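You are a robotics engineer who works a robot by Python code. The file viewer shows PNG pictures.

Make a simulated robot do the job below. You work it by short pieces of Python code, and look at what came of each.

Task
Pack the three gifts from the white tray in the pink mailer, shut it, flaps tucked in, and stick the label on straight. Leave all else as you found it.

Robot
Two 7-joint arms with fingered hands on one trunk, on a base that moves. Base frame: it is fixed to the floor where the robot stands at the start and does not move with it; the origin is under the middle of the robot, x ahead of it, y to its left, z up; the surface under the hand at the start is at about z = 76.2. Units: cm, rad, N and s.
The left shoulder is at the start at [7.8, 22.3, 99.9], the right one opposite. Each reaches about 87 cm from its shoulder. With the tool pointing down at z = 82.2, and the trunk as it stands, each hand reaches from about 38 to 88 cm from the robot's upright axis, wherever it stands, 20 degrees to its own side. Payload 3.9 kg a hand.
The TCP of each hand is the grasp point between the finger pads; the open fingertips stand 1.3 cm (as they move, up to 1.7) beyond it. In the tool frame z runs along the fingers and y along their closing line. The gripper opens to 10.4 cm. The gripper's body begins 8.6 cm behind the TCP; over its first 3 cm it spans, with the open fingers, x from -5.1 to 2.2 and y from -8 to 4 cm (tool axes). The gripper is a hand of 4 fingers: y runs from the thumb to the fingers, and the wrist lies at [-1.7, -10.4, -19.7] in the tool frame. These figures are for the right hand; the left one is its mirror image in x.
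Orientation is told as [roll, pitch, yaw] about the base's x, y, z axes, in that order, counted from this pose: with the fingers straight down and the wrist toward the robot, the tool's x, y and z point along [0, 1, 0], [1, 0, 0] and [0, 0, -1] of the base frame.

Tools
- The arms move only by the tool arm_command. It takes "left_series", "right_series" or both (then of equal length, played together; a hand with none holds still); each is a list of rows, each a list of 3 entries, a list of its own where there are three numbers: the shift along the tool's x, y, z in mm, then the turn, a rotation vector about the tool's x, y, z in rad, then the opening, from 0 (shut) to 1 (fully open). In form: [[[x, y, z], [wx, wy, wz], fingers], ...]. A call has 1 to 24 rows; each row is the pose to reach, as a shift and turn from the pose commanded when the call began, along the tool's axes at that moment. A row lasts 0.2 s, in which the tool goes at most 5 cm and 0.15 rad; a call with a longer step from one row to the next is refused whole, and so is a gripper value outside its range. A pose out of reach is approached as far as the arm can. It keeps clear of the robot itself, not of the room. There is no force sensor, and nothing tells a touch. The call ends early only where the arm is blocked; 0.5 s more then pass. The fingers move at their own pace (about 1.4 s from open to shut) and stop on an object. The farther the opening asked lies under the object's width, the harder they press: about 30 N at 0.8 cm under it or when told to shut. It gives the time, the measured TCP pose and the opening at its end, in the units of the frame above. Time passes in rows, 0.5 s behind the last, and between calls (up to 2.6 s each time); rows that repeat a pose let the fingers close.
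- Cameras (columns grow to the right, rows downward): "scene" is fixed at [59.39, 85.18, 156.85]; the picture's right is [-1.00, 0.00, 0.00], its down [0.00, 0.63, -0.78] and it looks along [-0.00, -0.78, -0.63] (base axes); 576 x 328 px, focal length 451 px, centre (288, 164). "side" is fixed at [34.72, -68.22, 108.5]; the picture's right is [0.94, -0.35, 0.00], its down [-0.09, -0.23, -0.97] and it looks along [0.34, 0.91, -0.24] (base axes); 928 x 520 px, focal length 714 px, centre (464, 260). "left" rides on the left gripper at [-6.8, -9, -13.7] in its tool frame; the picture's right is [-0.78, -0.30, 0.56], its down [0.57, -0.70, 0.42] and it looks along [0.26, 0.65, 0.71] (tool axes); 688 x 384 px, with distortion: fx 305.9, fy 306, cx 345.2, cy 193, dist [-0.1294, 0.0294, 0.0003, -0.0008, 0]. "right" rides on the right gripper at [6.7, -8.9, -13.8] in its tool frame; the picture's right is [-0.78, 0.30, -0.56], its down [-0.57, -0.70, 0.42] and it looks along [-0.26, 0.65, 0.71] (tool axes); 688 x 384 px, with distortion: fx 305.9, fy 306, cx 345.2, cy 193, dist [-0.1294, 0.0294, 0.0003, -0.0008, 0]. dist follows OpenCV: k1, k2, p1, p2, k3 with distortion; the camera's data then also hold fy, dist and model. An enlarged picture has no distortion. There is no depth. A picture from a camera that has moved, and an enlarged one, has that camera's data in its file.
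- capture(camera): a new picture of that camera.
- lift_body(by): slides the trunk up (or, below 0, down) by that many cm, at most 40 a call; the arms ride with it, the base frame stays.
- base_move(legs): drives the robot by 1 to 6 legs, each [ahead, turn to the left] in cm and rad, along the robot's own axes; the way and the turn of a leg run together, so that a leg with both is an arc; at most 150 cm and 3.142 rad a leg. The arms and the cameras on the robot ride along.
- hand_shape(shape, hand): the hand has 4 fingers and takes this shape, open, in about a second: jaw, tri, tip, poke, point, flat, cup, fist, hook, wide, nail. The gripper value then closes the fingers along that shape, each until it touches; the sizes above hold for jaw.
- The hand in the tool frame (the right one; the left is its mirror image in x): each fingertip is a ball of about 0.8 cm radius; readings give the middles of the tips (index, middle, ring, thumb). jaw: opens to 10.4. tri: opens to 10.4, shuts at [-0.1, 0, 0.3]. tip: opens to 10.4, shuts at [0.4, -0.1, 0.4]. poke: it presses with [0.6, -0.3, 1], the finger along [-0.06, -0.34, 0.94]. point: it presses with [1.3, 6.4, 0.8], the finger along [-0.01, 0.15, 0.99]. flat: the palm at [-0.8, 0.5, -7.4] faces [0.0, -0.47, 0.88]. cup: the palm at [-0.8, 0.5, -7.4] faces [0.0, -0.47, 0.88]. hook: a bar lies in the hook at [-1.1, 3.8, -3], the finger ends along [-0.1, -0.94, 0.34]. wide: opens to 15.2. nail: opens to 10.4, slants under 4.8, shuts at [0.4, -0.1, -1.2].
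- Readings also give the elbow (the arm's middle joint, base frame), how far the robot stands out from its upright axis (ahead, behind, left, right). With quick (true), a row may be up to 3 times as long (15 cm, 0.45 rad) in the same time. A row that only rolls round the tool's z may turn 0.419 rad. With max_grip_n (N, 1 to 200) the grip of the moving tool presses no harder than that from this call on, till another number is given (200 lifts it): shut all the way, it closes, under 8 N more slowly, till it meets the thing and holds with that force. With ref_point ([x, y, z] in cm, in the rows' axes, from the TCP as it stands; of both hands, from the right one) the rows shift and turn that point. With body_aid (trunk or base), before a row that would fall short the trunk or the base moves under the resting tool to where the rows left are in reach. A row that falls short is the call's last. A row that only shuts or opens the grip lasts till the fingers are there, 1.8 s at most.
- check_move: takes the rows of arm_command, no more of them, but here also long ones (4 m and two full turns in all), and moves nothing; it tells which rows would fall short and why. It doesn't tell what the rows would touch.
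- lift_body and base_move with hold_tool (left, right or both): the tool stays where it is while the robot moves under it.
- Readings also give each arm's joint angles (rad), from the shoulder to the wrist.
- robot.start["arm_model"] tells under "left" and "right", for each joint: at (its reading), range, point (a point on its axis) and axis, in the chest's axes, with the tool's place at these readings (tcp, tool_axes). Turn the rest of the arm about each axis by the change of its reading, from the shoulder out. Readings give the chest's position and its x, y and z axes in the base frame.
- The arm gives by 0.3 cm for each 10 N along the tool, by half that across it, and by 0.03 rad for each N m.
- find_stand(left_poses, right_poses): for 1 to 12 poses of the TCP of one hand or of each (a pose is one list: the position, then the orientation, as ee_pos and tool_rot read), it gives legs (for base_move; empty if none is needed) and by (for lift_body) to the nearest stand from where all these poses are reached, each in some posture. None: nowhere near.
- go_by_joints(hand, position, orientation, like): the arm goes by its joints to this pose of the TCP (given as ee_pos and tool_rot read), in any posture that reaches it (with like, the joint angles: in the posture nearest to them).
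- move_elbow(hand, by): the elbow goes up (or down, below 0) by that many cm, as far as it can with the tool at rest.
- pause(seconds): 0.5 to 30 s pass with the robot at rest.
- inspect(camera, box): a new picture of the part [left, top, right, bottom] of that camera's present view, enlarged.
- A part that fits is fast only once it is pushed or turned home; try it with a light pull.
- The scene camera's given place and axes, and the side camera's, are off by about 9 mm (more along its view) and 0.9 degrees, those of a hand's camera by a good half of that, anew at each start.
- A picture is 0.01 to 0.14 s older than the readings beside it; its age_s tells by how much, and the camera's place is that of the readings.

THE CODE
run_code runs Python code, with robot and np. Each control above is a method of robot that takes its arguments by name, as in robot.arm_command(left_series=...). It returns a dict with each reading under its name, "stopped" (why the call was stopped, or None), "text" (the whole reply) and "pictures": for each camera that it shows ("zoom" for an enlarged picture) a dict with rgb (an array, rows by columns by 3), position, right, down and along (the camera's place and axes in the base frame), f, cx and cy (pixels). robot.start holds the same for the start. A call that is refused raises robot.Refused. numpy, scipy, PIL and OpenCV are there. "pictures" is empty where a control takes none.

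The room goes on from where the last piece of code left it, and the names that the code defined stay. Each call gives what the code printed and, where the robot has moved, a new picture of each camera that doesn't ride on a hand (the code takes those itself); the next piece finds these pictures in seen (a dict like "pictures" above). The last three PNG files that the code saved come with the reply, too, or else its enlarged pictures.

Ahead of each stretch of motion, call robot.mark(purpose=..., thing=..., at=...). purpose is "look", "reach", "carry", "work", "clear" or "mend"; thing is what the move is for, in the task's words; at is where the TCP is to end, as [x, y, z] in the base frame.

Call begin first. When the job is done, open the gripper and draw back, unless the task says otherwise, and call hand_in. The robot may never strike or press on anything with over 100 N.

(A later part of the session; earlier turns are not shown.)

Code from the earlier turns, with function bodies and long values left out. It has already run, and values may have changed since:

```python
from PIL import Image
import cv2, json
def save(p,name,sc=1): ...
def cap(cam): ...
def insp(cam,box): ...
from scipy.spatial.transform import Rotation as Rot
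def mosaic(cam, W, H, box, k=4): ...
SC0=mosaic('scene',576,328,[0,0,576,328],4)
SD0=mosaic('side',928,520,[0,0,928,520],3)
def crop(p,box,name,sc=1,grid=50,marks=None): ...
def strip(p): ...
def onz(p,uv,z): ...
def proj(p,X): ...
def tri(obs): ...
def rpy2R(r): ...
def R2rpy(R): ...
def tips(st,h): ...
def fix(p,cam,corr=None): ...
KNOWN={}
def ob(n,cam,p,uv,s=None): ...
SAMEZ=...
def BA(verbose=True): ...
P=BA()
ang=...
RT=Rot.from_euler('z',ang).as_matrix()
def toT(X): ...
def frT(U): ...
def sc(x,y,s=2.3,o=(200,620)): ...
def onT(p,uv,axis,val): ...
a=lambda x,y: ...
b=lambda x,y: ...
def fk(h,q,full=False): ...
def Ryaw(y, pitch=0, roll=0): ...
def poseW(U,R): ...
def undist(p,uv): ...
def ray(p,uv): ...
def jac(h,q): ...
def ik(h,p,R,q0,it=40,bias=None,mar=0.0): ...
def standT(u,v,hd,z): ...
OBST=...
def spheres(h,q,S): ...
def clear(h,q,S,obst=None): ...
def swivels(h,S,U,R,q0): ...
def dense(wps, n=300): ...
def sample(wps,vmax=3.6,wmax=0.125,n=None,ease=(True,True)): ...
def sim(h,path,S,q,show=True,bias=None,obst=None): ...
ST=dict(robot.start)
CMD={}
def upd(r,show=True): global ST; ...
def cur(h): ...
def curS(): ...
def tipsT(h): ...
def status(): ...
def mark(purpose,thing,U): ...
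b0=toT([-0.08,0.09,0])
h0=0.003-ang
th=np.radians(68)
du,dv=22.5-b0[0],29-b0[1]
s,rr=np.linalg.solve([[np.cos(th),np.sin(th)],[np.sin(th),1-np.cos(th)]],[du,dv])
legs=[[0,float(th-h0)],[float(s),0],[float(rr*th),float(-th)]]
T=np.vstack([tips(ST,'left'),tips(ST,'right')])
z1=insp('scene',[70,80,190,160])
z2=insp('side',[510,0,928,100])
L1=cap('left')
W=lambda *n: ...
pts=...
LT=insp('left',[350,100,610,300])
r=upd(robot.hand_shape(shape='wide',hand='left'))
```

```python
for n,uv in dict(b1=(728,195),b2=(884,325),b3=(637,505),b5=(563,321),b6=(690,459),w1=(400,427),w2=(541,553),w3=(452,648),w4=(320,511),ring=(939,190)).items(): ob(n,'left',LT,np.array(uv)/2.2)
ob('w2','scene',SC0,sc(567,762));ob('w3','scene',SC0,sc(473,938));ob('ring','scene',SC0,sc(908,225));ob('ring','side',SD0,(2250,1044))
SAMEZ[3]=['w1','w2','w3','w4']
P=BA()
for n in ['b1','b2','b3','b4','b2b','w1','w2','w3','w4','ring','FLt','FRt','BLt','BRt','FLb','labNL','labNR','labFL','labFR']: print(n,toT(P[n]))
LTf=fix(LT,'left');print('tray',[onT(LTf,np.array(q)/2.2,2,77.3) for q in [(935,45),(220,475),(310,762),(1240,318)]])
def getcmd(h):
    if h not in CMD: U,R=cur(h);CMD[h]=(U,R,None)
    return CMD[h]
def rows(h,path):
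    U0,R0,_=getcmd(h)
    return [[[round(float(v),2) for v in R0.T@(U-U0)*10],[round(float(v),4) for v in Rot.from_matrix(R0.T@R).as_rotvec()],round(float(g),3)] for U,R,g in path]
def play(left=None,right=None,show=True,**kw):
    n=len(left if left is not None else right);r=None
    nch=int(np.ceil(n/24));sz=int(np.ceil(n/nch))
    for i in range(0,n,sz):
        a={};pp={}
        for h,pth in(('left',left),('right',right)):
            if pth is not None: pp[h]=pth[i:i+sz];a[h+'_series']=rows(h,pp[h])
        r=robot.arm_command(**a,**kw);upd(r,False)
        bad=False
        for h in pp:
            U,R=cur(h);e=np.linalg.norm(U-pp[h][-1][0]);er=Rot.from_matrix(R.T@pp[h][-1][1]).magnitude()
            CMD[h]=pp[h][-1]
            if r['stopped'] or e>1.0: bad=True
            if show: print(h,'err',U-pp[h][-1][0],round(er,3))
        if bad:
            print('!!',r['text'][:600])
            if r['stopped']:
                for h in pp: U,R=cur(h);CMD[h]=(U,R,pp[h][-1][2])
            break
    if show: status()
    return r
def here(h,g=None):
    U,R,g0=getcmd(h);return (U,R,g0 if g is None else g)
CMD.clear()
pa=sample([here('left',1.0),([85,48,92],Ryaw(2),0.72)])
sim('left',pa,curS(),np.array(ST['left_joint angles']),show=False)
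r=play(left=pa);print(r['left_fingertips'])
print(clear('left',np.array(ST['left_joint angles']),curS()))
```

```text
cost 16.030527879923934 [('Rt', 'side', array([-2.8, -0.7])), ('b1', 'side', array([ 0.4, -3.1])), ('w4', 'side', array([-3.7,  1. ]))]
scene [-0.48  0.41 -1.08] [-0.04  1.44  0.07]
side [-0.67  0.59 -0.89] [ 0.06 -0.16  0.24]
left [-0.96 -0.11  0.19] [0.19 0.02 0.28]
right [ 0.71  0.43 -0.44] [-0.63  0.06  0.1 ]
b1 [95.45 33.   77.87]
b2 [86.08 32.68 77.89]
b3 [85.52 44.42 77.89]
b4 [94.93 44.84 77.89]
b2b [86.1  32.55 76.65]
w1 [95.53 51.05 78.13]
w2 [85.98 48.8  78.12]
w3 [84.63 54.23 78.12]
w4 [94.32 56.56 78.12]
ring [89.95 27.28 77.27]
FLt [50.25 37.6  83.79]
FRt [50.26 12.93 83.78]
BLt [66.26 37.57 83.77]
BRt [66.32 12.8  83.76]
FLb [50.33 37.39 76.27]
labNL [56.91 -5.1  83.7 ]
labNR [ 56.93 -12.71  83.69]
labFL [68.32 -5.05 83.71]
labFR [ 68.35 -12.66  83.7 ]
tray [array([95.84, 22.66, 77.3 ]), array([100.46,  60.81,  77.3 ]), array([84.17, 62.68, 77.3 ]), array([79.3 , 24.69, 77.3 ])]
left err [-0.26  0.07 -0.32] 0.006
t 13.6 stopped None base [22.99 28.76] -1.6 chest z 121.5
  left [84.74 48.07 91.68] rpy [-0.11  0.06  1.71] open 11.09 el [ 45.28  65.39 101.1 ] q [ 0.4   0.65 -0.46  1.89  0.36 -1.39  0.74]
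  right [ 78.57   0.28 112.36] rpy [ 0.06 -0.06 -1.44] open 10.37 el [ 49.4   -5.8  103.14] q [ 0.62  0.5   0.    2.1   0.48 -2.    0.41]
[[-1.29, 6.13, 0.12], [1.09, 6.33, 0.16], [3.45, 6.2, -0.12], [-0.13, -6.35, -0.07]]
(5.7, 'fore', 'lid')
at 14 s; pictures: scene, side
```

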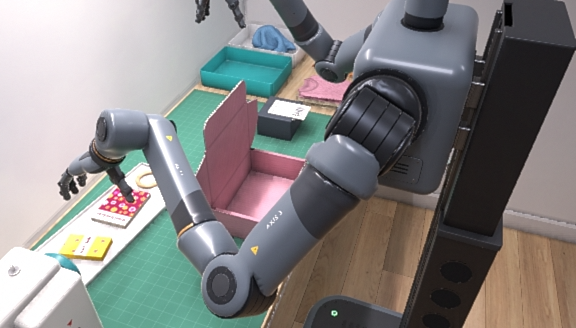

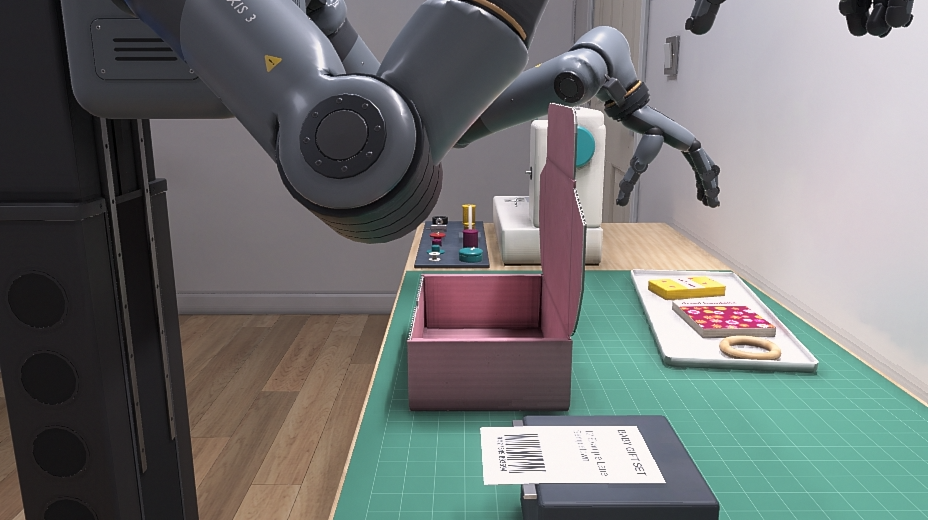

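```python
CMD.clear();S=curS();qn=np.array(ST['left_joint angles']);U,R=cur('left')
print(S[0]+S[1]@fk('left',qn)[0],U)
qs=swivels('left',S,U,R,qn)
pa=sample([here('left',0.72),([90.3,39.5,84],Ryaw(2.4),0.72),([90.4,38.7,77.7],Ryaw(2.4),0.72)])
pr=sample([([90.4,38.7,77.7],Ryaw(2.4),0.72),([88,40,86],Ryaw(-20),0.72),([90,27.3,77.8],Ryaw(-40),0.72)])
for q in qs:
    el=S[0]+S[1]@fk('left',q,True)[2][3]
    if 100<el[2]<122 and el[1]>55:
        q2=sim('left',pa,S,q,False);q3=sim('left',pr,S,q2,False);print(el,'->',S[0]+S[1]@fk('left',q2,True)[2][3],clear('left',q2,S),S[0]+S[1]@fk('left',q3,True)[2][3],clear('left',q3,S))
```

```text
[84.83 48.17 91.8 ] [84.74 48.07 91.68]
[ 50.21  73.12 121.05] -> [ 56.55  61.96 111.37] (0.6, 'fore', 'flaps') [ 59.56  55.86 113.69] (2.4, 'fore', 'flaps')
[ 49.8   73.28 119.5 ] -> [ 55.91  62.02 110.12] (0.3, 'fore', 'flaps') [ 59.04  56.19 112.46] (1.9, 'fore', 'flaps')
[ 49.37  73.33 117.87] -> [ 55.26  61.96 108.9 ] (-0.0, 'fore', 'flaps') [ 58.51  56.38 111.27] (1.4, 'fore', 'flaps')
[ 48.93  73.26 116.15] -> [ 54.61  61.79 107.7 ] (-0.3, 'fore', 'flaps') [ 57.97  56.44 110.14] (0.9, 'fore', 'flaps')
[ 48.46  73.04 114.33] -> [ 53.95  61.52 106.53] (-0.6, 'fore', 'flaps') [ 57.43  56.4  109.06] (0.5, 'fore', 'flaps')
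[ 47.97  72.65 112.42] -> [ 53.29  61.14 105.41] (-0.9, 'fore', 'flaps') [ 56.89  56.26 108.03] (0.0, 'fore', 'flaps')
[ 47.47  72.05 110.44] -> [ 52.64  60.66 104.32] (-1.2, 'fore', 'flaps') [ 56.34  56.03 107.04] (-0.4, 'fore', 'flaps')
[ 46.96  71.23 108.41] -> [ 51.98  60.08 103.27] (-1.4, 'fore', 'flaps') [ 55.79  55.7  106.1 ] (-0.7, 'fore', 'flaps')
[ 46.45  70.16 106.39] -> [ 51.32  59.38 102.26] (-1.7, 'fore', 'flaps') [ 55.23  55.29 105.18] (-1.1, 'fore', 'flaps')
[ 45.95  68.84 104.42] -> [ 50.66  58.57 101.29] (-1.8, 'fore', 'flaps') [ 54.66  54.78 104.3 ] (-1.4, 'fore', 'flaps')
[ 45.48  67.28 102.55] -> [ 50.    57.63 100.37] (-1.9, 'fore', 'flaps') [ 54.08  54.16 103.46] (-1.9, 'fore', 'flaps')
[ 45.04  65.5  100.84] -> [49.35 56.56 99.52] (-2.3, 'fore', 'flaps') [ 53.49  53.44 102.65] (-2.6, 'fore', 'flaps')
at 14 s; pictures: none, as the robot has not moved
```

```python
def spheres(h,q,S):
    p,R,pts,axs=fk(h,q,True);sp=[]
    def seg(a,b,r,n,nm,r2=None):
        for t in np.linspace(0,1,n): sp.append((a+(b-a)*t,r+(0 if r2 is None else (r2-r)*t),nm))
    seg(pts[2],pts[3],5.2,5,'upper');seg(pts[3],pts[4],5.2,3,'elbow',4.2)
    wf=pts[4]+axs[4]*((pts[5]-pts[4])@axs[4]);seg(pts[4],wf,4.0,12,'fore',3.5)
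    sp.append((pts[5],4.8,'wrist'));sp.append((pts[6],4.3,'wrist'))
    s=1 if h=='right' else -1
    for c,r,nm in [([6.7,-8.9,-14.5],2.3,'cam'),([-1.3,-3,-11],3.8,'palm'),([-1.3,1,-8.5],3.3,'palm'),([0,-5,-7],1.8,'thumb')]:
        sp.append((p+R@(np.array(c)*[s,1,1]),r,nm))
    return [(S[0]+S[1]@c,r,nm) for c,r,nm in sp]
OBST['flaps']=([66,7.6,88],[66.5,42.7,96.3]);OBST['flaps2']=([66,11,85],[66.5,39.3,97.4])
def drawarm(p,h,name,sc=2,q=None,S=None):
    q=np.array(ST[h+'_joint angles']) if q is None else q;S=curS() if S is None else S
    a=np.array(Image.fromarray(p['rgb'].astype(np.uint8)).resize((p['rgb'].shape[1]*sc,p['rgb'].shape[0]*sc),Image.BICUBIC)).copy()
    for c,r,nm in spheres(h,q,S):
        X=frT(c);uv=proj(p,X)*sc;rr=r*p['f']/((X-p['position'])@p['along'])*sc
        cv2.circle(a,(int(uv[0]),int(uv[1])),int(rr),(255,255,0),1)
    Image.fromarray(a).save(name)
drawarm(fix(insp('scene',[50,90,300,328]),'scene'),'left','a.png',3)
for q in qs:
    el=S[0]+S[1]@fk('left',q,True)[2][3]
    if 100<el[2]<126 and el[1]>55:
        q2=sim('left',pa,S,q,False);q3=sim('left',pr,S,q2,False);print(el,'->',S[0]+S[1]@fk('left',q2,True)[2][3],clear('left',q2,S),S[0]+S[1]@fk('left',q3,True)[2][3],clear('left',q3,S))
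```

```text
[ 51.38  72.09 125.37] -> [ 58.31  61.13 115.06] (2.6, 'fore', 'flaps') [ 60.89  53.93 117.47] (4.5, 'fore', 'flaps2')
[ 50.99  72.52 123.97] -> [ 57.75  61.52 113.85] (2.4, 'fore', 'flaps') [ 60.5   54.73 116.23] (4.2, 'fore', 'flaps2')
[ 50.61  72.86 122.54] -> [ 57.16  61.8  112.61] (2.1, 'fore', 'flaps') [ 60.05  55.38 114.95] (3.9, 'fore', 'flaps2')
[ 50.21  73.12 121.05] -> [ 56.55  61.96 111.37] (1.8, 'fore', 'flaps') [ 59.56  55.86 113.69] (3.6, 'fore', 'flaps2')
[ 49.8   73.28 119.5 ] -> [ 55.91  62.02 110.12] (1.4, 'fore', 'flaps') [ 59.04  56.19 112.46] (3.3, 'fore', 'flaps2')
[ 49.37  73.33 117.87] -> [ 55.26  61.96 108.9 ] (1.1, 'fore', 'flaps') [ 58.51  56.38 111.27] (3.1, 'fore', 'flaps2')
[ 48.93  73.26 116.15] -> [ 54.61  61.79 107.7 ] (0.8, 'fore', 'flaps') [ 57.97  56.44 110.14] (2.7, 'fore', 'flaps')
[ 48.46  73.04 114.33] -> [ 53.95  61.52 106.53] (0.6, 'fore', 'flaps') [ 57.43  56.4  109.06] (2.2, 'fore', 'flaps')
[ 47.97  72.65 112.42] -> [ 53.29  61.14 105.41] (0.1, 'fore', 'flaps') [ 56.89  56.26 108.03] (1.7, 'fore', 'flaps')
[ 47.47  72.05 110.44] -> [ 52.64  60.66 104.32] (-0.3, 'fore', 'flaps') [ 56.34  56.03 107.04] (1.2, 'fore', 'flaps')
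[ 46.96  71.23 108.41] -> [ 51.98  60.08 103.27] (-0.7, 'fore', 'flaps') [ 55.79  55.7  106.1 ] (0.7, 'fore', 'flaps')
[ 46.45  70.16 106.39] -> [ 51.32  59.38 102.26] (-1.1, 'fore', 'flaps') [ 55.23  55.29 105.18] (0.3, 'fore', 'flaps')
[ 45.95  68.84 104.42] -> [ 50.66  58.57 101.29] (-1.4, 'fore', 'flaps') [ 54.66  54.78 104.3 ] (-0.3, 'fore', 'flaps')
[ 45.48  67.28 102.55] -> [ 50.    57.63 100.37] (-1.8, 'fore', 'flaps') [ 54.08  54.16 103.46] (-0.9, 'fore', 'flaps')
[ 45.04  65.5  100.84] -> [49.35 56.56 99.52] (-2.3, 'fore', 'flaps') [ 53.49  53.44 102.65] (-1.4, 'fore', 'flaps')
at 14 s; pictures: a.png
```

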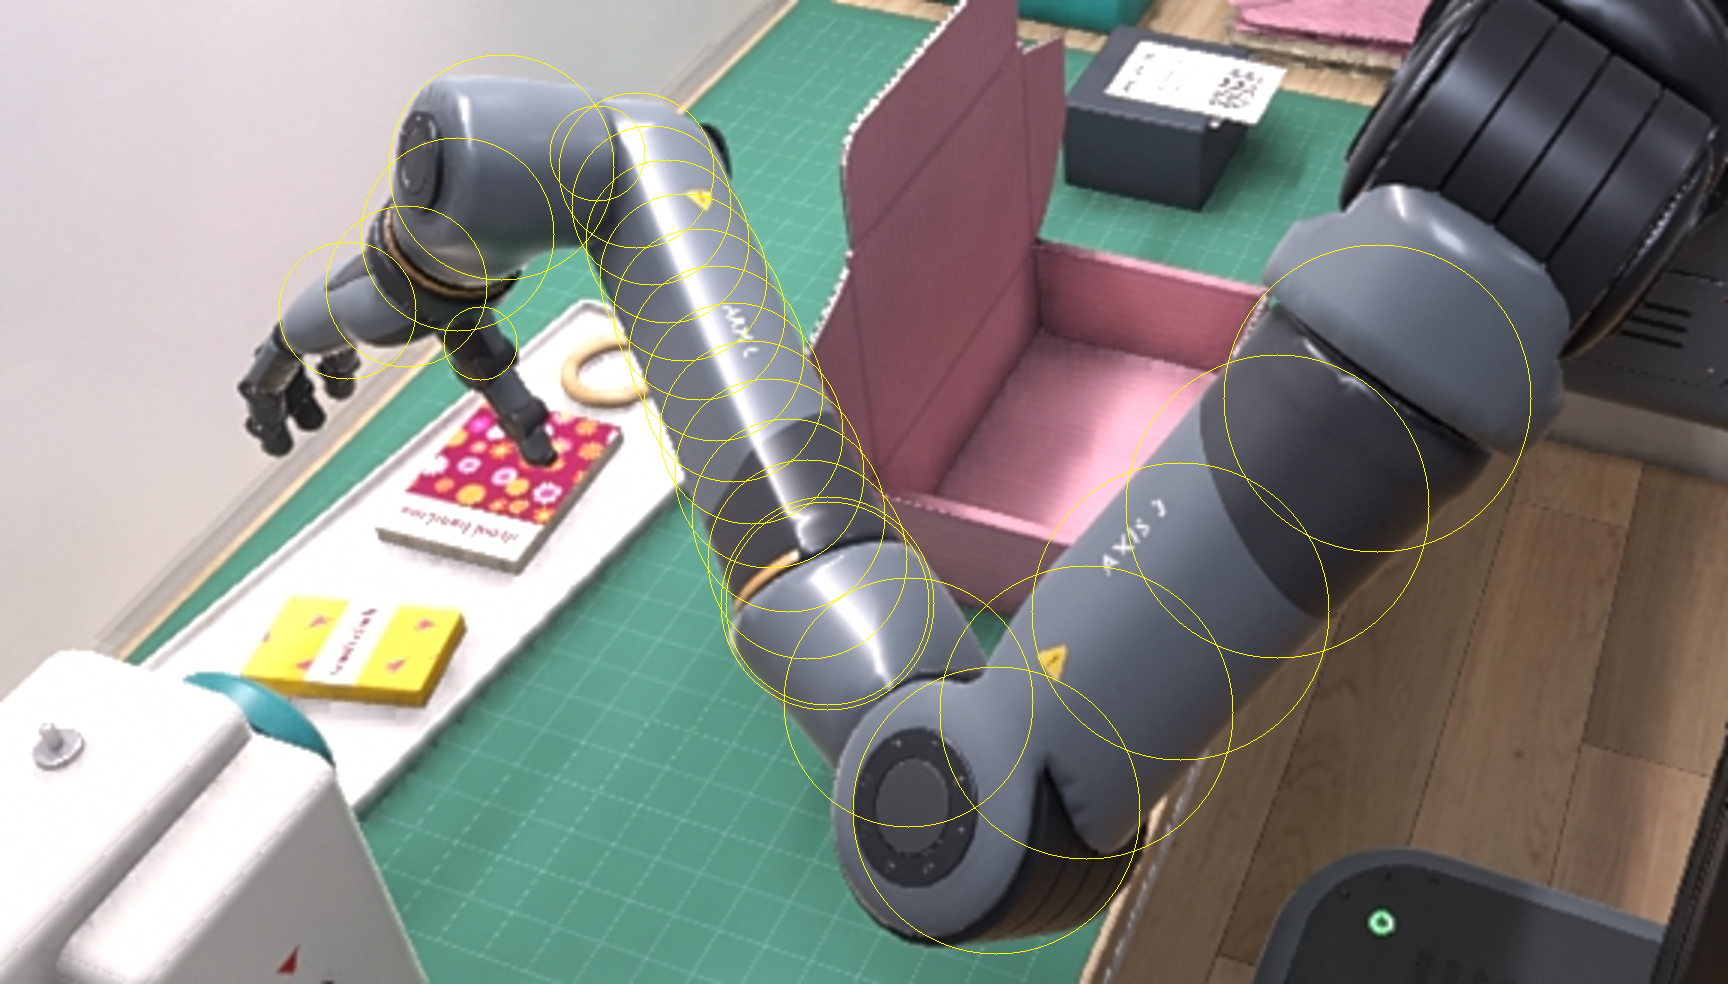

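```python
q=[q for q in qs if abs((S[0]+S[1]@fk('left',q,True)[2][3])[2]-122.5)<0.3 and (S[0]+S[1]@fk('left',q,True)[2][3])[1]>60][0]
def Rt(yaw,ty=0,tx=0): # yaw in table frame, then tilt about tool y (closing line) and tool x, degrees
    return Ryaw(yaw)@Rot.from_euler('yx',[ty,tx],degrees=True).as_matrix()
print(Rt(0,-3)[:,2])
Rg=Rt(2.4,-3)
pa=sample([here('left',0.72),([90.2,39.3,84],Rg,0.72),([90.4,38.7,77.7],Rg,0.72)])
q2=sim('left',pa,S,q)
pb=sample([([90.4,38.7,77.7],Rg,0),([89.8,40.5,83],Rg,0),([78,54.5,87],Ryaw(-5),0),([65,55.5,88],Ryaw(-45),0),([57.3,45,88],Ryaw(-85),0),([57.6,28,87],Ryaw(-90),0),([58.4,25.2,83],Ryaw(-90),0),([58.7,25.2,77.7],Rt(-90,-1.5),0)])
print();q3=sim('left',pb,S,q2)
```

```text
[ 0.   -0.05 -1.  ]
[85.06 47.58 91.52] el [ 51.01  72.53 122.31] q [ 1.18  1.25 -1.55  1.96  0.7  -0.91  1.43] e0.0 (8.4, 'cam', 'lid')
[86.   46.11 90.96] el [ 52.16  71.51 121.59] q [ 1.19  1.19 -1.55  1.91  0.7  -0.91  1.45] e0.0 (7.8, 'fore', 'lid')
[87.43 43.88 89.79] el [ 53.81  69.76 120.36] q [ 1.19  1.1  -1.55  1.83  0.69 -0.91  1.46] e0.0 (6.6, 'fore', 'lid')
[88.79 41.73 88.12] el [ 55.26  67.81 118.91] q [ 1.18  1.   -1.55  1.73  0.68 -0.9   1.48] e0.0 (6.0, 'fore', 'lid')
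[89.85 39.99 85.87] el [ 56.31  65.91 117.28] q [ 1.16  0.91 -1.56  1.63  0.66 -0.87  1.5 ] e0.0 (5.8, 'fore', 'flaps2')
[90.26 39.12 83.  ] el [ 56.75  64.49 115.52] q [ 1.13  0.84 -1.58  1.54  0.61 -0.84  1.52] e0.0 (4.3, 'fore', 'flaps')
[90.37 38.79 80.13] el [ 56.83  63.38 113.85] q [ 1.09  0.78 -1.59  1.46  0.57 -0.8   1.54] e0.0 (3.0, 'fore', 'flaps')
[90.4  38.71 78.31] el [ 56.79  62.7  112.79] q [ 1.07  0.74 -1.6   1.41  0.54 -0.77  1.56] e0.0 (2.4, 'fore', 'flaps')
[90.4 38.7 77.7] el [ 56.76  62.48 112.44] q [ 1.06  0.73 -1.6   1.39  0.54 -0.76  1.56] e0.0 (2.3, 'fore', 'flaps')

[90.39 38.85 78.4 ] el [ 56.75  62.83 112.87] q [ 1.07  0.75 -1.6   1.41  0.54 -0.77  1.56] e0.0 (2.5, 'fore', 'flaps')
[90.25 39.35 80.48] el [ 56.65  63.9  114.15] q [ 1.1   0.8  -1.59  1.48  0.57 -0.8   1.54] e0.0 (3.3, 'fore', 'flaps')
[89.63 40.9  83.32] el [ 55.97  65.97 116.07] q [ 1.12  0.9  -1.58  1.59  0.61 -0.83  1.52] e0.0 (4.3, 'fore', 'flaps')
[88.06 43.79 84.61] el [ 54.32  68.63 117.52] q [ 1.11  1.02 -1.58  1.71  0.6  -0.82  1.51] e0.0 (4.4, 'fore', 'flaps')
[86.18 46.69 85.39] el [ 52.34  71.02 118.82] q [ 1.1   1.13 -1.58  1.81  0.58 -0.8   1.49] e0.0 (5.1, 'fore', 'flaps')
[84.09 49.5  85.97] el [ 50.1   73.12 120.13] q [ 1.08  1.24 -1.59  1.9   0.56 -0.77  1.47] e0.0 (6.0, 'fore', 'sew')
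[81.75 52.12 86.44] el [ 47.61  74.93 121.5 ] q [ 1.05  1.36 -1.6   1.98  0.53 -0.73  1.45] e0.0 (6.0, 'cam', 'flaps')
[78.94 54.21 86.88] el [ 44.88  76.43 122.94] q [ 1.02  1.47 -1.61  2.07  0.48 -0.68  1.43] e0.0 (5.8, 'cam', 'flaps')
[75.51 54.83 87.29] el [ 42.15  77.49 124.42] q [ 0.99  1.59 -1.63  2.17  0.43 -0.6   1.39] e0.0 (5.4, 'wrist', 'sew')
[72.84 55.1  87.56] el [ 40.03  78.04 125.73] q [ 0.97  1.67 -1.65  2.24  0.4  -0.49  1.29] e0.0 (4.9, 'wrist', 'sew')
[70.65 55.27 87.74] el [ 38.41  78.28 126.84] q [ 0.97  1.74 -1.69  2.28  0.41 -0.39  1.17] e0.0 (4.7, 'wrist', 'sew')
[68.7  55.39 87.87] el [ 37.1   78.36 127.83] q [ 0.99  1.8  -1.73  2.31  0.48 -0.3   0.98] e0.0 (4.6, 'wrist', 'sew')
[66.87 55.47 87.96] el [ 36.04  78.34 128.7 ] q [ 1.05  1.84 -1.8   2.36  0.65 -0.24  0.71] e0.0 (4.7, 'wrist', 'sew')
[65.14 55.5  88.  ] el [ 35.17  78.26 129.44] q [ 1.13  1.88 -1.86  2.4   0.97 -0.23  0.3 ] e0.0 (5.0, 'wrist', 'sew')
[63.5  55.13 88.  ] el [ 34.69  78.18 129.88] q [ 1.2   1.91 -1.88  2.44  1.33 -0.26 -0.11] e0.0 (5.6, 'wrist', 'sew')
[61.99 54.15 88.  ] el [ 34.69  78.14 130.04] q [ 1.23  1.91 -1.87  2.46  1.56 -0.31 -0.4 ] e0.0 (6.1, 'wrist', 'sew')
[60.56 52.73 88.  ] el [ 35.09  78.12 130.  ] q [ 1.25  1.9  -1.86  2.48  1.69 -0.36 -0.59] e0.0 (6.7, 'wrist', 'sew')
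[59.21 50.86 88.  ] el [ 35.93  78.08 129.79] q [ 1.26  1.87 -1.86  2.5   1.75 -0.4  -0.7 ] e0.0 (5.9, 'palm', 'flaps')
[57.98 48.36 88.  ] el [ 38.34  77.48 130.52] q [ 1.62  1.79 -2.22  2.51  1.75 -0.39 -0.75] e0.0 (4.9, 'palm', 'flaps')
[57.3  44.92 88.  ] el [ 44.15  74.45 133.9 ] q [ 1.96  1.54 -2.57  2.51  1.79 -0.23 -0.72] e0.0 (4.1, 'palm', 'flaps')
[57.32 41.37 87.95] el [ 47.95  72.1  134.34] q [ 1.93  1.39 -2.57  2.51  1.43 -0.12 -0.33] e0.3 (3.8, 'palm', 'flaps')
[57.35 37.83 87.84] el [ 50.22  71.03 132.92] q [ 1.84  1.3  -2.52  2.48  0.8  -0.08  0.28] e0.0 (3.9, 'palm', 'flaps2')
[57.41 34.29 87.66] el [ 52.14  70.28 130.47] q [ 1.69  1.24 -2.32  2.46  0.78 -0.18  0.35] e0.0 (3.6, 'palm', 'lid')
[57.49 30.75 87.37] el [ 54.27  68.72 128.3 ] q [ 1.6   1.14 -2.18  2.42  0.75 -0.25  0.43] e0.0 (2.7, 'wrist', 'lid')
[57.69 27.32 86.68] el [ 56.3   66.62 126.07] q [ 1.52  1.03 -2.08  2.35  0.72 -0.31  0.51] e0.0 (2.0, 'wrist', 'lid')
[58.29 25.35 83.85] el [ 57.57  64.94 122.88] q [ 1.43  0.93 -2.03  2.25  0.67 -0.33  0.54] e0.0 (1.2, 'wrist', 'lid')
[58.6  25.2  80.52] el [ 57.77  64.31 120.18] q [ 1.34  0.87 -2.02  2.15  0.63 -0.31  0.53] e0.0 (0.8, 'wrist', 'lid')
[58.69 25.2  78.4 ] el [ 57.87  63.79 118.72] q [ 1.3   0.84 -2.03  2.09  0.62 -0.28  0.52] e0.0 (0.4, 'wrist', 'lid')
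[58.7 25.2 77.7] el [ 57.89  63.6  118.25] q [ 1.29  0.83 -2.03  2.07  0.62 -0.27  0.51] e0.0 (0.3, 'wrist', 'lid')
at 14 s; pictures: none, as the robot has not moved
```

```python
q=[q for q in qs if abs((S[0]+S[1]@fk('left',q,True)[2][3])[2]-117.9)<0.3 and (S[0]+S[1]@fk('left',q,True)[2][3])[1]>60][0]
q2=sim('left',pa,S,q,False);print(clear('left',q2,S))
def carry(Up,Rp,Ue,Re,g,zc=86.8):
    Up=np.array(Up,float);Ue=np.array(Ue,float)
    return [(Up,Rp,g),(Up+[-0.6,1.8,5],Rp,g),([79,54,86],Ryaw(-12),g),([66.5,55.5,zc],Ryaw(-60),g),([58.6,46,zc],Ryaw(-95),g),([58,29,zc-0.3],Ryaw(-90),g),([Ue[0]-0.2,Ue[1],max(83,Ue[2]+2.5)],Re,g),(Ue,Re,g)]
pb=sample(carry([90.4,38.7,77.7],Rg,[58.6,25.2,77.7],Rt(-90,-1),0))
q3=sim('left',pb,S,q2)
```

```text
(1.4, 'fore', 'flaps')
[90.39 38.86 78.41] el [ 54.84  62.95 109.08] q [ 0.91  0.71 -1.36  1.4   0.48 -0.86  1.39] e0.0 (1.7, 'fore', 'flaps')
[90.24 39.4  80.48] el [ 54.76  64.09 110.13] q [ 0.92  0.76 -1.34  1.47  0.51 -0.89  1.37] e0.0 (2.4, 'fore', 'flaps')
[89.51 41.17 83.13] el [ 54.03  66.34 111.69] q [ 0.93  0.86 -1.32  1.58  0.55 -0.92  1.36] e0.0 (3.7, 'fore', 'flaps')
[87.87 44.14 84.19] el [ 52.31  69.15 113.02] q [ 0.9   0.98 -1.3   1.69  0.56 -0.9   1.33] e0.0 (4.1, 'fore', 'flaps')
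[85.97 47.09 84.84] el [ 50.27  71.69 114.46] q [ 0.86  1.09 -1.3   1.79  0.57 -0.86  1.29] e0.0 (4.7, 'fore', 'flaps')
[83.86 49.92 85.32] el [ 48.    73.89 116.1 ] q [ 0.83  1.21 -1.3   1.88  0.57 -0.8   1.24] e0.0 (5.9, 'fore', 'sew')
[81.45 52.51 85.7 ] el [ 45.53  75.76 117.99] q [ 0.79  1.34 -1.3   1.97  0.58 -0.72  1.19] e0.0 (5.6, 'cam', 'flaps')
[78.39 54.13 86.06] el [ 42.96  77.2  120.14] q [ 0.75  1.46 -1.31  2.06  0.58 -0.62  1.12] e0.0 (5.0, 'wrist', 'sew')
[75.93 54.61 86.3 ] el [ 41.27  77.89 121.92] q [ 0.74  1.55 -1.34  2.12  0.61 -0.51  1.  ] e0.0 (3.5, 'wrist', 'sew')
[74.   54.91 86.46] el [ 40.16  78.2  123.46] q [ 0.76  1.62 -1.38  2.17  0.69 -0.42  0.84] e0.0 (2.4, 'wrist', 'sew')
[72.27 55.13 86.59] el [ 39.41  78.3  124.89] q [ 0.81  1.67 -1.45  2.2   0.82 -0.34  0.62] e0.0 (1.7, 'wrist', 'sew')
[70.65 55.3  86.68] el [ 38.93  78.26 126.22] q [ 0.9   1.71 -1.54  2.24  1.05 -0.29  0.32] e0.0 (1.3, 'wrist', 'sew')
[69.07 55.42 86.75] el [ 38.6   78.16 127.3 ] q [ 1.    1.75 -1.61  2.26  1.37 -0.29 -0.06] e0.0 (1.0, 'wrist', 'sew')
[67.47 55.49 86.79] el [ 38.28  78.11 127.98] q [ 1.05  1.77 -1.62  2.27  1.69 -0.34 -0.43] e0.0 (1.0, 'wrist', 'sew')
[65.81 55.41 86.8 ] el [ 37.94  78.11 128.31] q [ 1.06  1.78 -1.6   2.27  1.9  -0.4  -0.72] e0.0 (1.2, 'wrist', 'sew')
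[64.21 54.69 86.8 ] el [ 37.91  78.1  128.38] q [ 1.06  1.79 -1.58  2.28  2.01 -0.47 -0.9 ] e0.0 (1.7, 'wrist', 'sew')
[62.66 53.45 86.8 ] el [ 38.16  78.07 128.27] q [ 1.06  1.78 -1.57  2.3   2.05 -0.52 -1.02] e0.0 (2.5, 'wrist', 'sew')
[61.13 51.72 86.8 ] el [ 38.72  78.01 127.98] q [ 1.06  1.75 -1.57  2.33  2.05 -0.57 -1.08] e0.0 (3.7, 'wrist', 'sew')
[59.57 49.19 86.8 ] el [ 39.82  77.85 127.41] q [ 1.07  1.71 -1.57  2.37  2.   -0.6  -1.09] e0.0 (4.2, 'palm', 'flaps')
[58.58 45.79 86.8 ] el [ 41.57  77.47 126.47] q [ 1.09  1.64 -1.58  2.42  1.88 -0.59 -0.97] e0.0 (3.2, 'palm', 'flaps')
[58.35 42.23 86.79] el [ 43.59  76.85 125.34] q [ 1.1   1.56 -1.61  2.46  1.68 -0.55 -0.75] e0.0 (3.0, 'palm', 'flaps')
[58.19 38.67 86.75] el [ 45.81  75.93 123.96] q [ 1.11  1.46 -1.64  2.47  1.46 -0.52 -0.49] e0.0 (2.7, 'palm', 'flaps')
[58.09 35.11 86.69] el [ 48.09  74.65 122.19] q [ 1.11  1.36 -1.65  2.46  1.25 -0.52 -0.25] e0.0 (2.7, 'palm', 'flaps2')
[58.02 31.54 86.6 ] el [ 50.28  72.97 120.06] q [ 1.09  1.24 -1.63  2.43  1.09 -0.56 -0.05] e0.0 (2.4, 'wrist', 'lid')
[58.04 28.03 86.23] el [ 52.41  70.75 117.83] q [ 1.07  1.11 -1.61  2.38  1.   -0.6   0.07] e0.0 (1.8, 'wrist', 'lid')
[58.33 25.44 83.86] el [ 53.89  68.4  115.31] q [ 1.04  0.98 -1.62  2.28  0.95 -0.61  0.11] e0.0 (0.9, 'wrist', 'lid')
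[58.52 25.2  80.53] el [ 53.83  67.56 113.32] q [ 0.99  0.92 -1.64  2.19  0.9  -0.57  0.09] e0.0 (0.7, 'wrist', 'lid')
[58.59 25.2  78.4 ] el [ 53.66  67.1  112.11] q [ 0.96  0.89 -1.66  2.13  0.87 -0.55  0.08] e0.0 (0.6, 'wrist', 'lid')
[58.6 25.2 77.7] el [ 53.59  66.94 111.72] q [ 0.95  0.88 -1.66  2.11  0.87 -0.54  0.07] e0.0 (0.6, 'wrist', 'flaps2')
at 14 s; pictures: none, as the robot has not moved
```

```python
print('far rim inner',[onT(LTf,np.array(q)/2.2,2,77.3) for q in [(700,181),(600,243),(500,304),(850,92)]])
r=upd(robot.move_elbow(hand='left',by=18));CMD.clear()
pa=sample([here('left',0.72),([89.8,39.8,85],Rg,0.70),([90.4,38.7,80.8],Rg,0.69)])
q2=sim('left',pa,curS(),np.array(ST['left_joint angles']),False);print(clear('left',q2,curS()))
r=play(left=pa);print(r['left_fingertips'],tipsT('left'),clear('left',np.array(ST['left_joint angles']),curS()))
def look(h,name,pts=None,sc=2,box=None):
    p=cap(h) if box is None else insp(h,box)
    pf=fix(p,h);H,W_=p['rgb'].shape[:2]
    crop(p,[0,0,W_,H],name,sc,marks=None if pts is None else proj(pf,frT(np.array(pts,float))))
    return pf
BAND=[toT(P[n]) for n in('b1','b2','b3','b4')]
tp=tipsT('left')
p1=look('left','a.png',BAND+list(tp)+[[t[0],t[1],76.65] for t in tp])
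p2=look('side','b.png',BAND+list(tp),1.5,[560,170,840,380])
```

```text
far rim inner [array([97.39, 33.24, 77.3 ]), array([97.92, 38.35, 77.3 ]), array([98.53, 43.74, 77.3 ]), array([96.47, 26.25, 77.3 ])]
t 15.3 stopped None base [22.99 28.76] -1.6 chest z 121.66
  left [84.74 48.13 91.64] rpy [-0.06 -0.06  1.94] open 11.05 el [ 49.78  73.3  118.91] q [ 0.98  1.23 -1.3   1.97  0.68 -0.99  1.32]
  right [ 78.59   0.29 112.35] rpy [ 0.06 -0.06 -1.44] open 10.37 el [ 48.98  -6.33 103.31] q [ 0.61  0.5   0.    2.1   0.48 -2.    0.41]
(2.7, 'fore', 'flaps')
left err [0.33 0.13 0.15] 0.005
t 17.1 stopped None base [22.99 28.76] -1.6 chest z 121.67
  left [90.73 38.83 80.95] rpy [-2.81  0.06  2.17] open 10.75 el [ 55.52  63.71 111.32] q [ 0.98  0.76 -1.4   1.46  0.54 -0.88  1.4 ]
  right [ 78.59   0.29 112.36] rpy [ 0.06 -0.06 -1.44] open 10.37 el [ 48.98  -6.33 103.31] q [ 0.61  0.5   0.    2.1   0.48 -2.    0.41]
[[-1.17, 5.89, 0.21], [1.09, 5.96, 0.33], [3.53, 6.0, 0.01], [-0.05, -6.1, 0.07]] [[96.66 37.88 80.79]
 [96.64 40.13 80.56]
 [96.59 42.58 80.76]
 [84.63 38.55 80.89]] (3.0, 'fore', 'flaps')
at 17 s; pictures: scene, side, a.png, b.png
```

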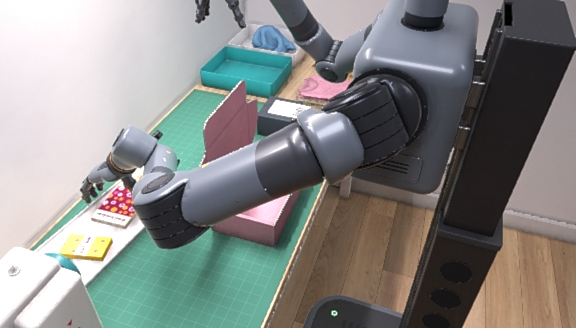

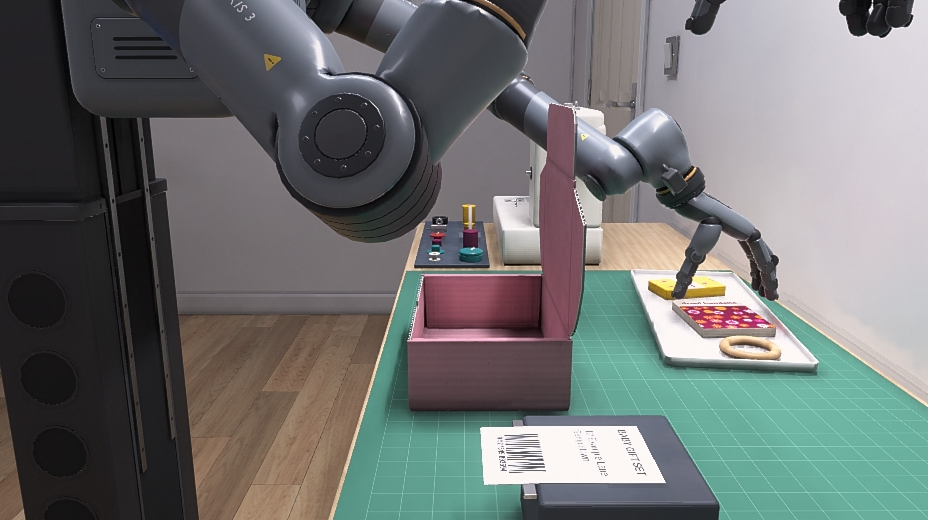

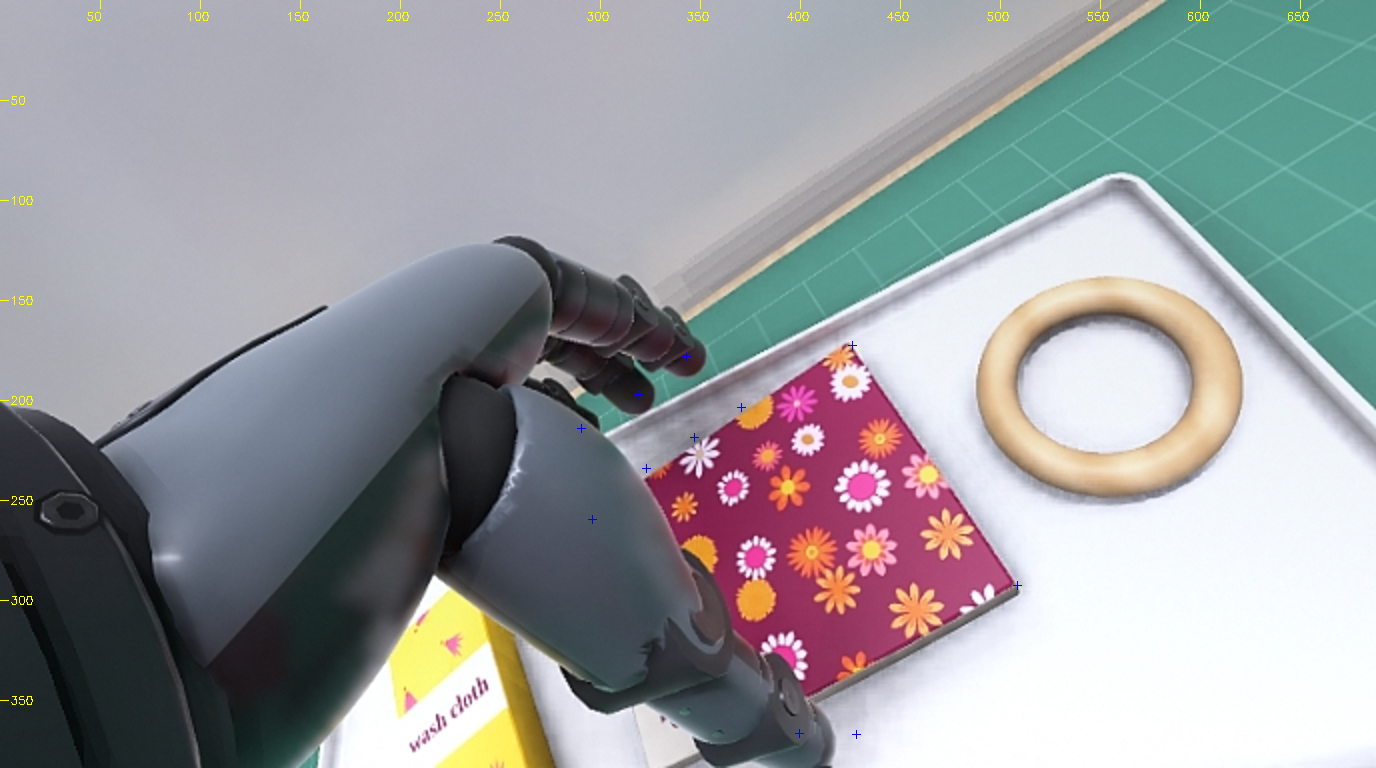

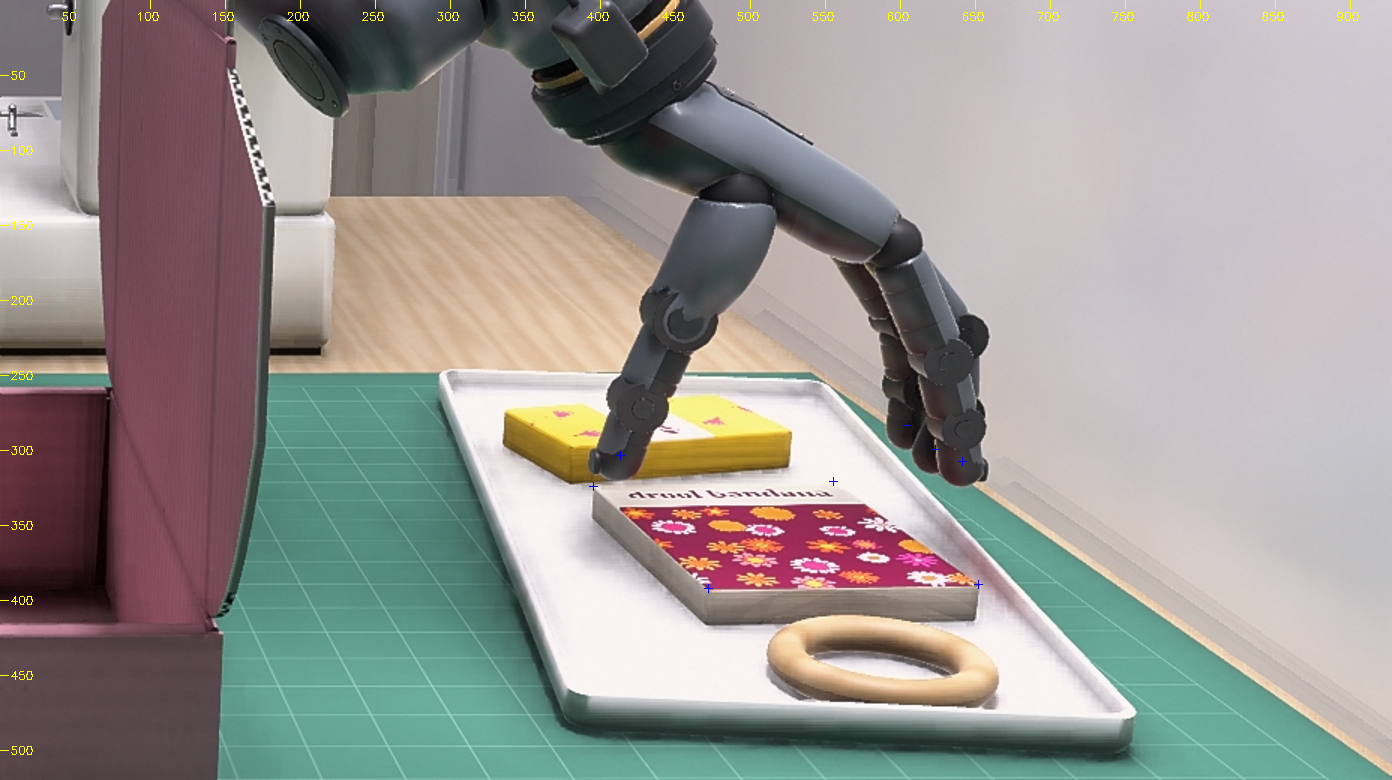

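```python
def sync(h,g=None):
    U,R=cur(h);_,R0,g0=getcmd(h);CMD[h]=(U,R0,g0 if g is None else g)
sync('left')
pa=sample([here('left'),([90.5,38.7,77.95],Rg,0.69)],vmax=1.5)
r=play(left=pa+[(pa[-1][0],Rg,0.0)],max_grip_n=12);print(r['left_fingertips'],tipsT('left'))
p2=look('side','b.png',BAND+list(tipsT('left')),1.5,[640,250,840,380])
```

```text
left err [-0.22 -0.21  0.07] 0.004
t 19.3 stopped None base [23.   28.76] -1.6 chest z 121.67
  left [90.28 38.49 78.02] rpy [-2.81  0.06  2.28] open 9.34 el [ 55.26  62.74 109.57] q [ 0.94  0.71 -1.41  1.39  0.49 -0.84  1.42]
  right [ 78.6    0.28 112.35] rpy [ 0.06 -0.06 -1.44] open 10.37 el [ 48.98  -6.33 103.31] q [ 0.61  0.5   0.    2.1   0.48 -2.    0.41]
[[-1.21, 5.42, 0.45], [1.08, 5.2, 0.33], [3.39, 5.19, 0.0], [-0.06, -5.62, 0.2]] [[95.74 37.48 77.62]
 [95.43 39.76 77.63]
 [95.33 42.08 77.85]
 [84.66 38.2  77.83]]
at 19 s; pictures: scene, side, b.png
```

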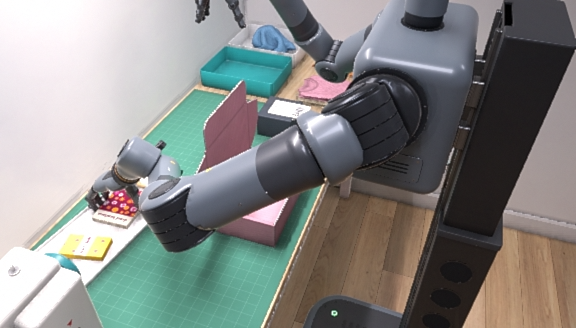

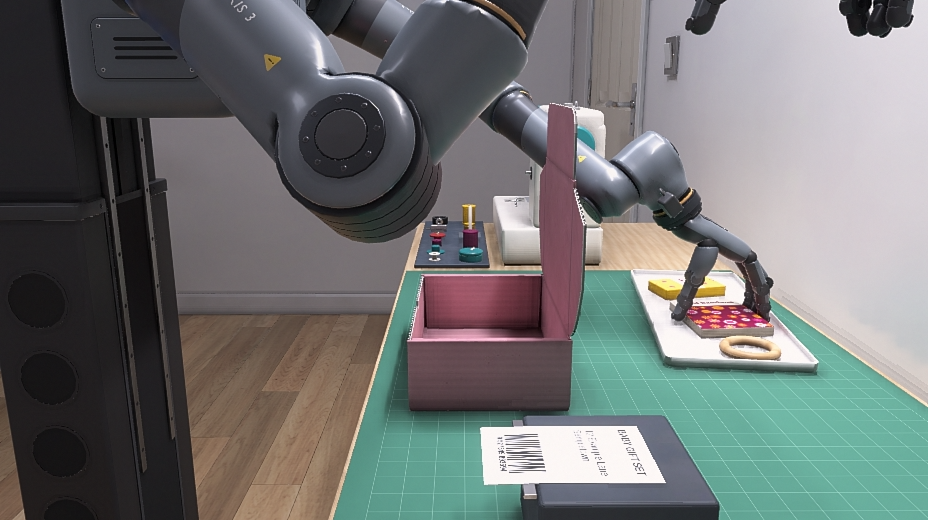

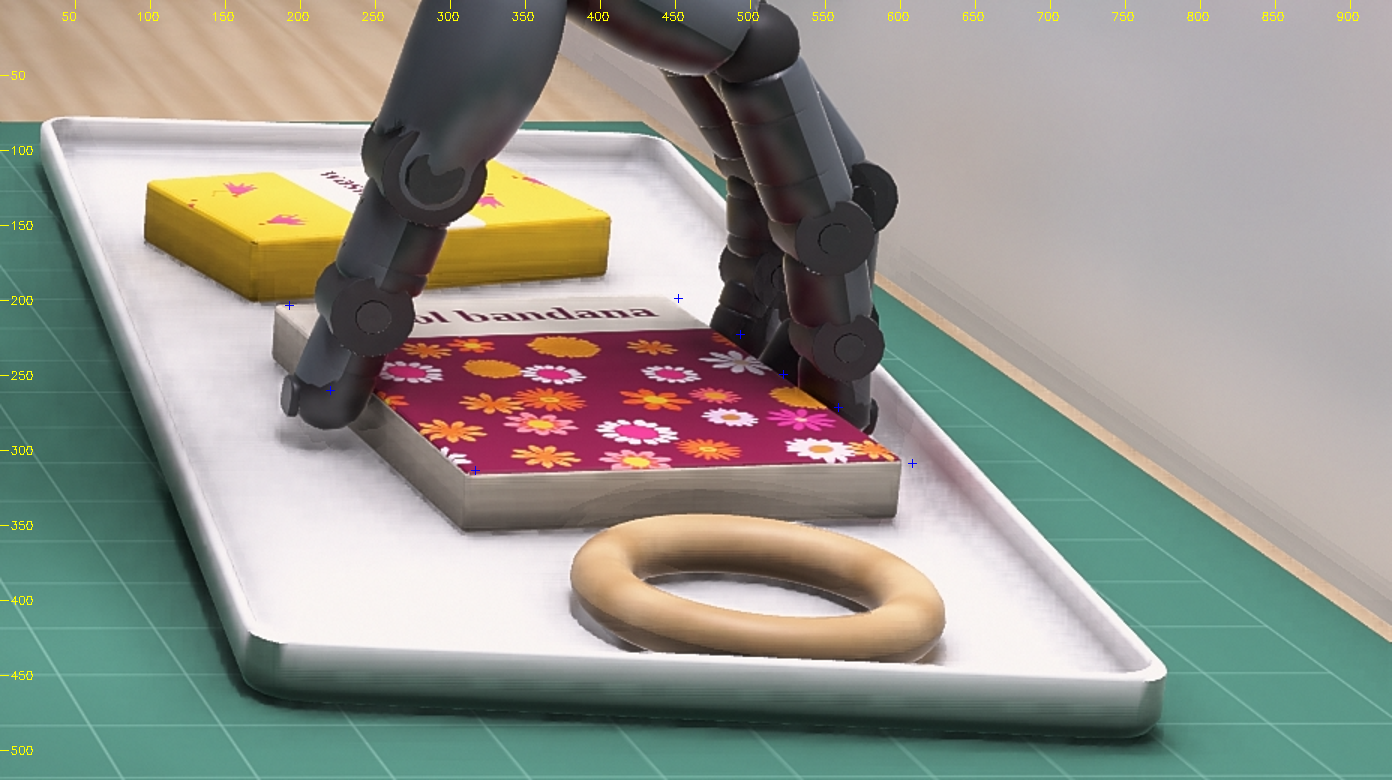

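```python
def carry(Up,Rp,Ue,Re,g,zc=86.8):
    Up=np.array(Up,float);Ue=np.array(Ue,float)
    return [(Up,Rp,g),(Up+[-0.6,1.0,4.5],Rp,g),([79,52.5,85.5],Ryaw(-10),g),([66,53.8,zc],Ryaw(-57),g),([58.5,45,zc],Ryaw(-95),g),([57.8,29,zc-0.3],Ryaw(-90),g),([Ue[0]-0.3,Ue[1],max(83,Ue[2]+2.5)],Re,g),(Ue,Re,g)]
w=carry(here('left')[0],Rg,[58.5,25.2,78.3],Rt(-90,-2),0)
mark('carry','bandana gift',w[-1][0])
pb1=sample(w[:3],vmax=3.0)
r=play(left=pb1);print(r['left_fingertips'])
p2=look('side','b.png',None,1.5,[540,140,800,340]);p1=look('left','a.png')
```

```text
left err [-0.06 -0.1   0.17] 0.007
t 21.8 stopped None base [23.   28.76] -1.6 chest z 121.65
  left [78.94 52.4  85.67] rpy [ -0.34   0.17 -10.04] open 4.9 el [ 44.76  76.52 119.52] q [ 0.81  1.41 -1.37  2.05  0.52 -0.68  1.24]
  right [ 78.59   0.3  112.36] rpy [ 0.06 -0.06 -1.44] open 10.37 el [ 48.98  -6.33 103.31] q [ 0.62  0.5   0.    2.1   0.48 -2.    0.41]
[[-0.94, 3.22, 0.41], [1.1, 2.47, 0.39], [3.22, 3.12, 0.1], [-0.01, -3.84, 0.3]]
at 23 s; pictures: scene, side, b.png, a.png
```

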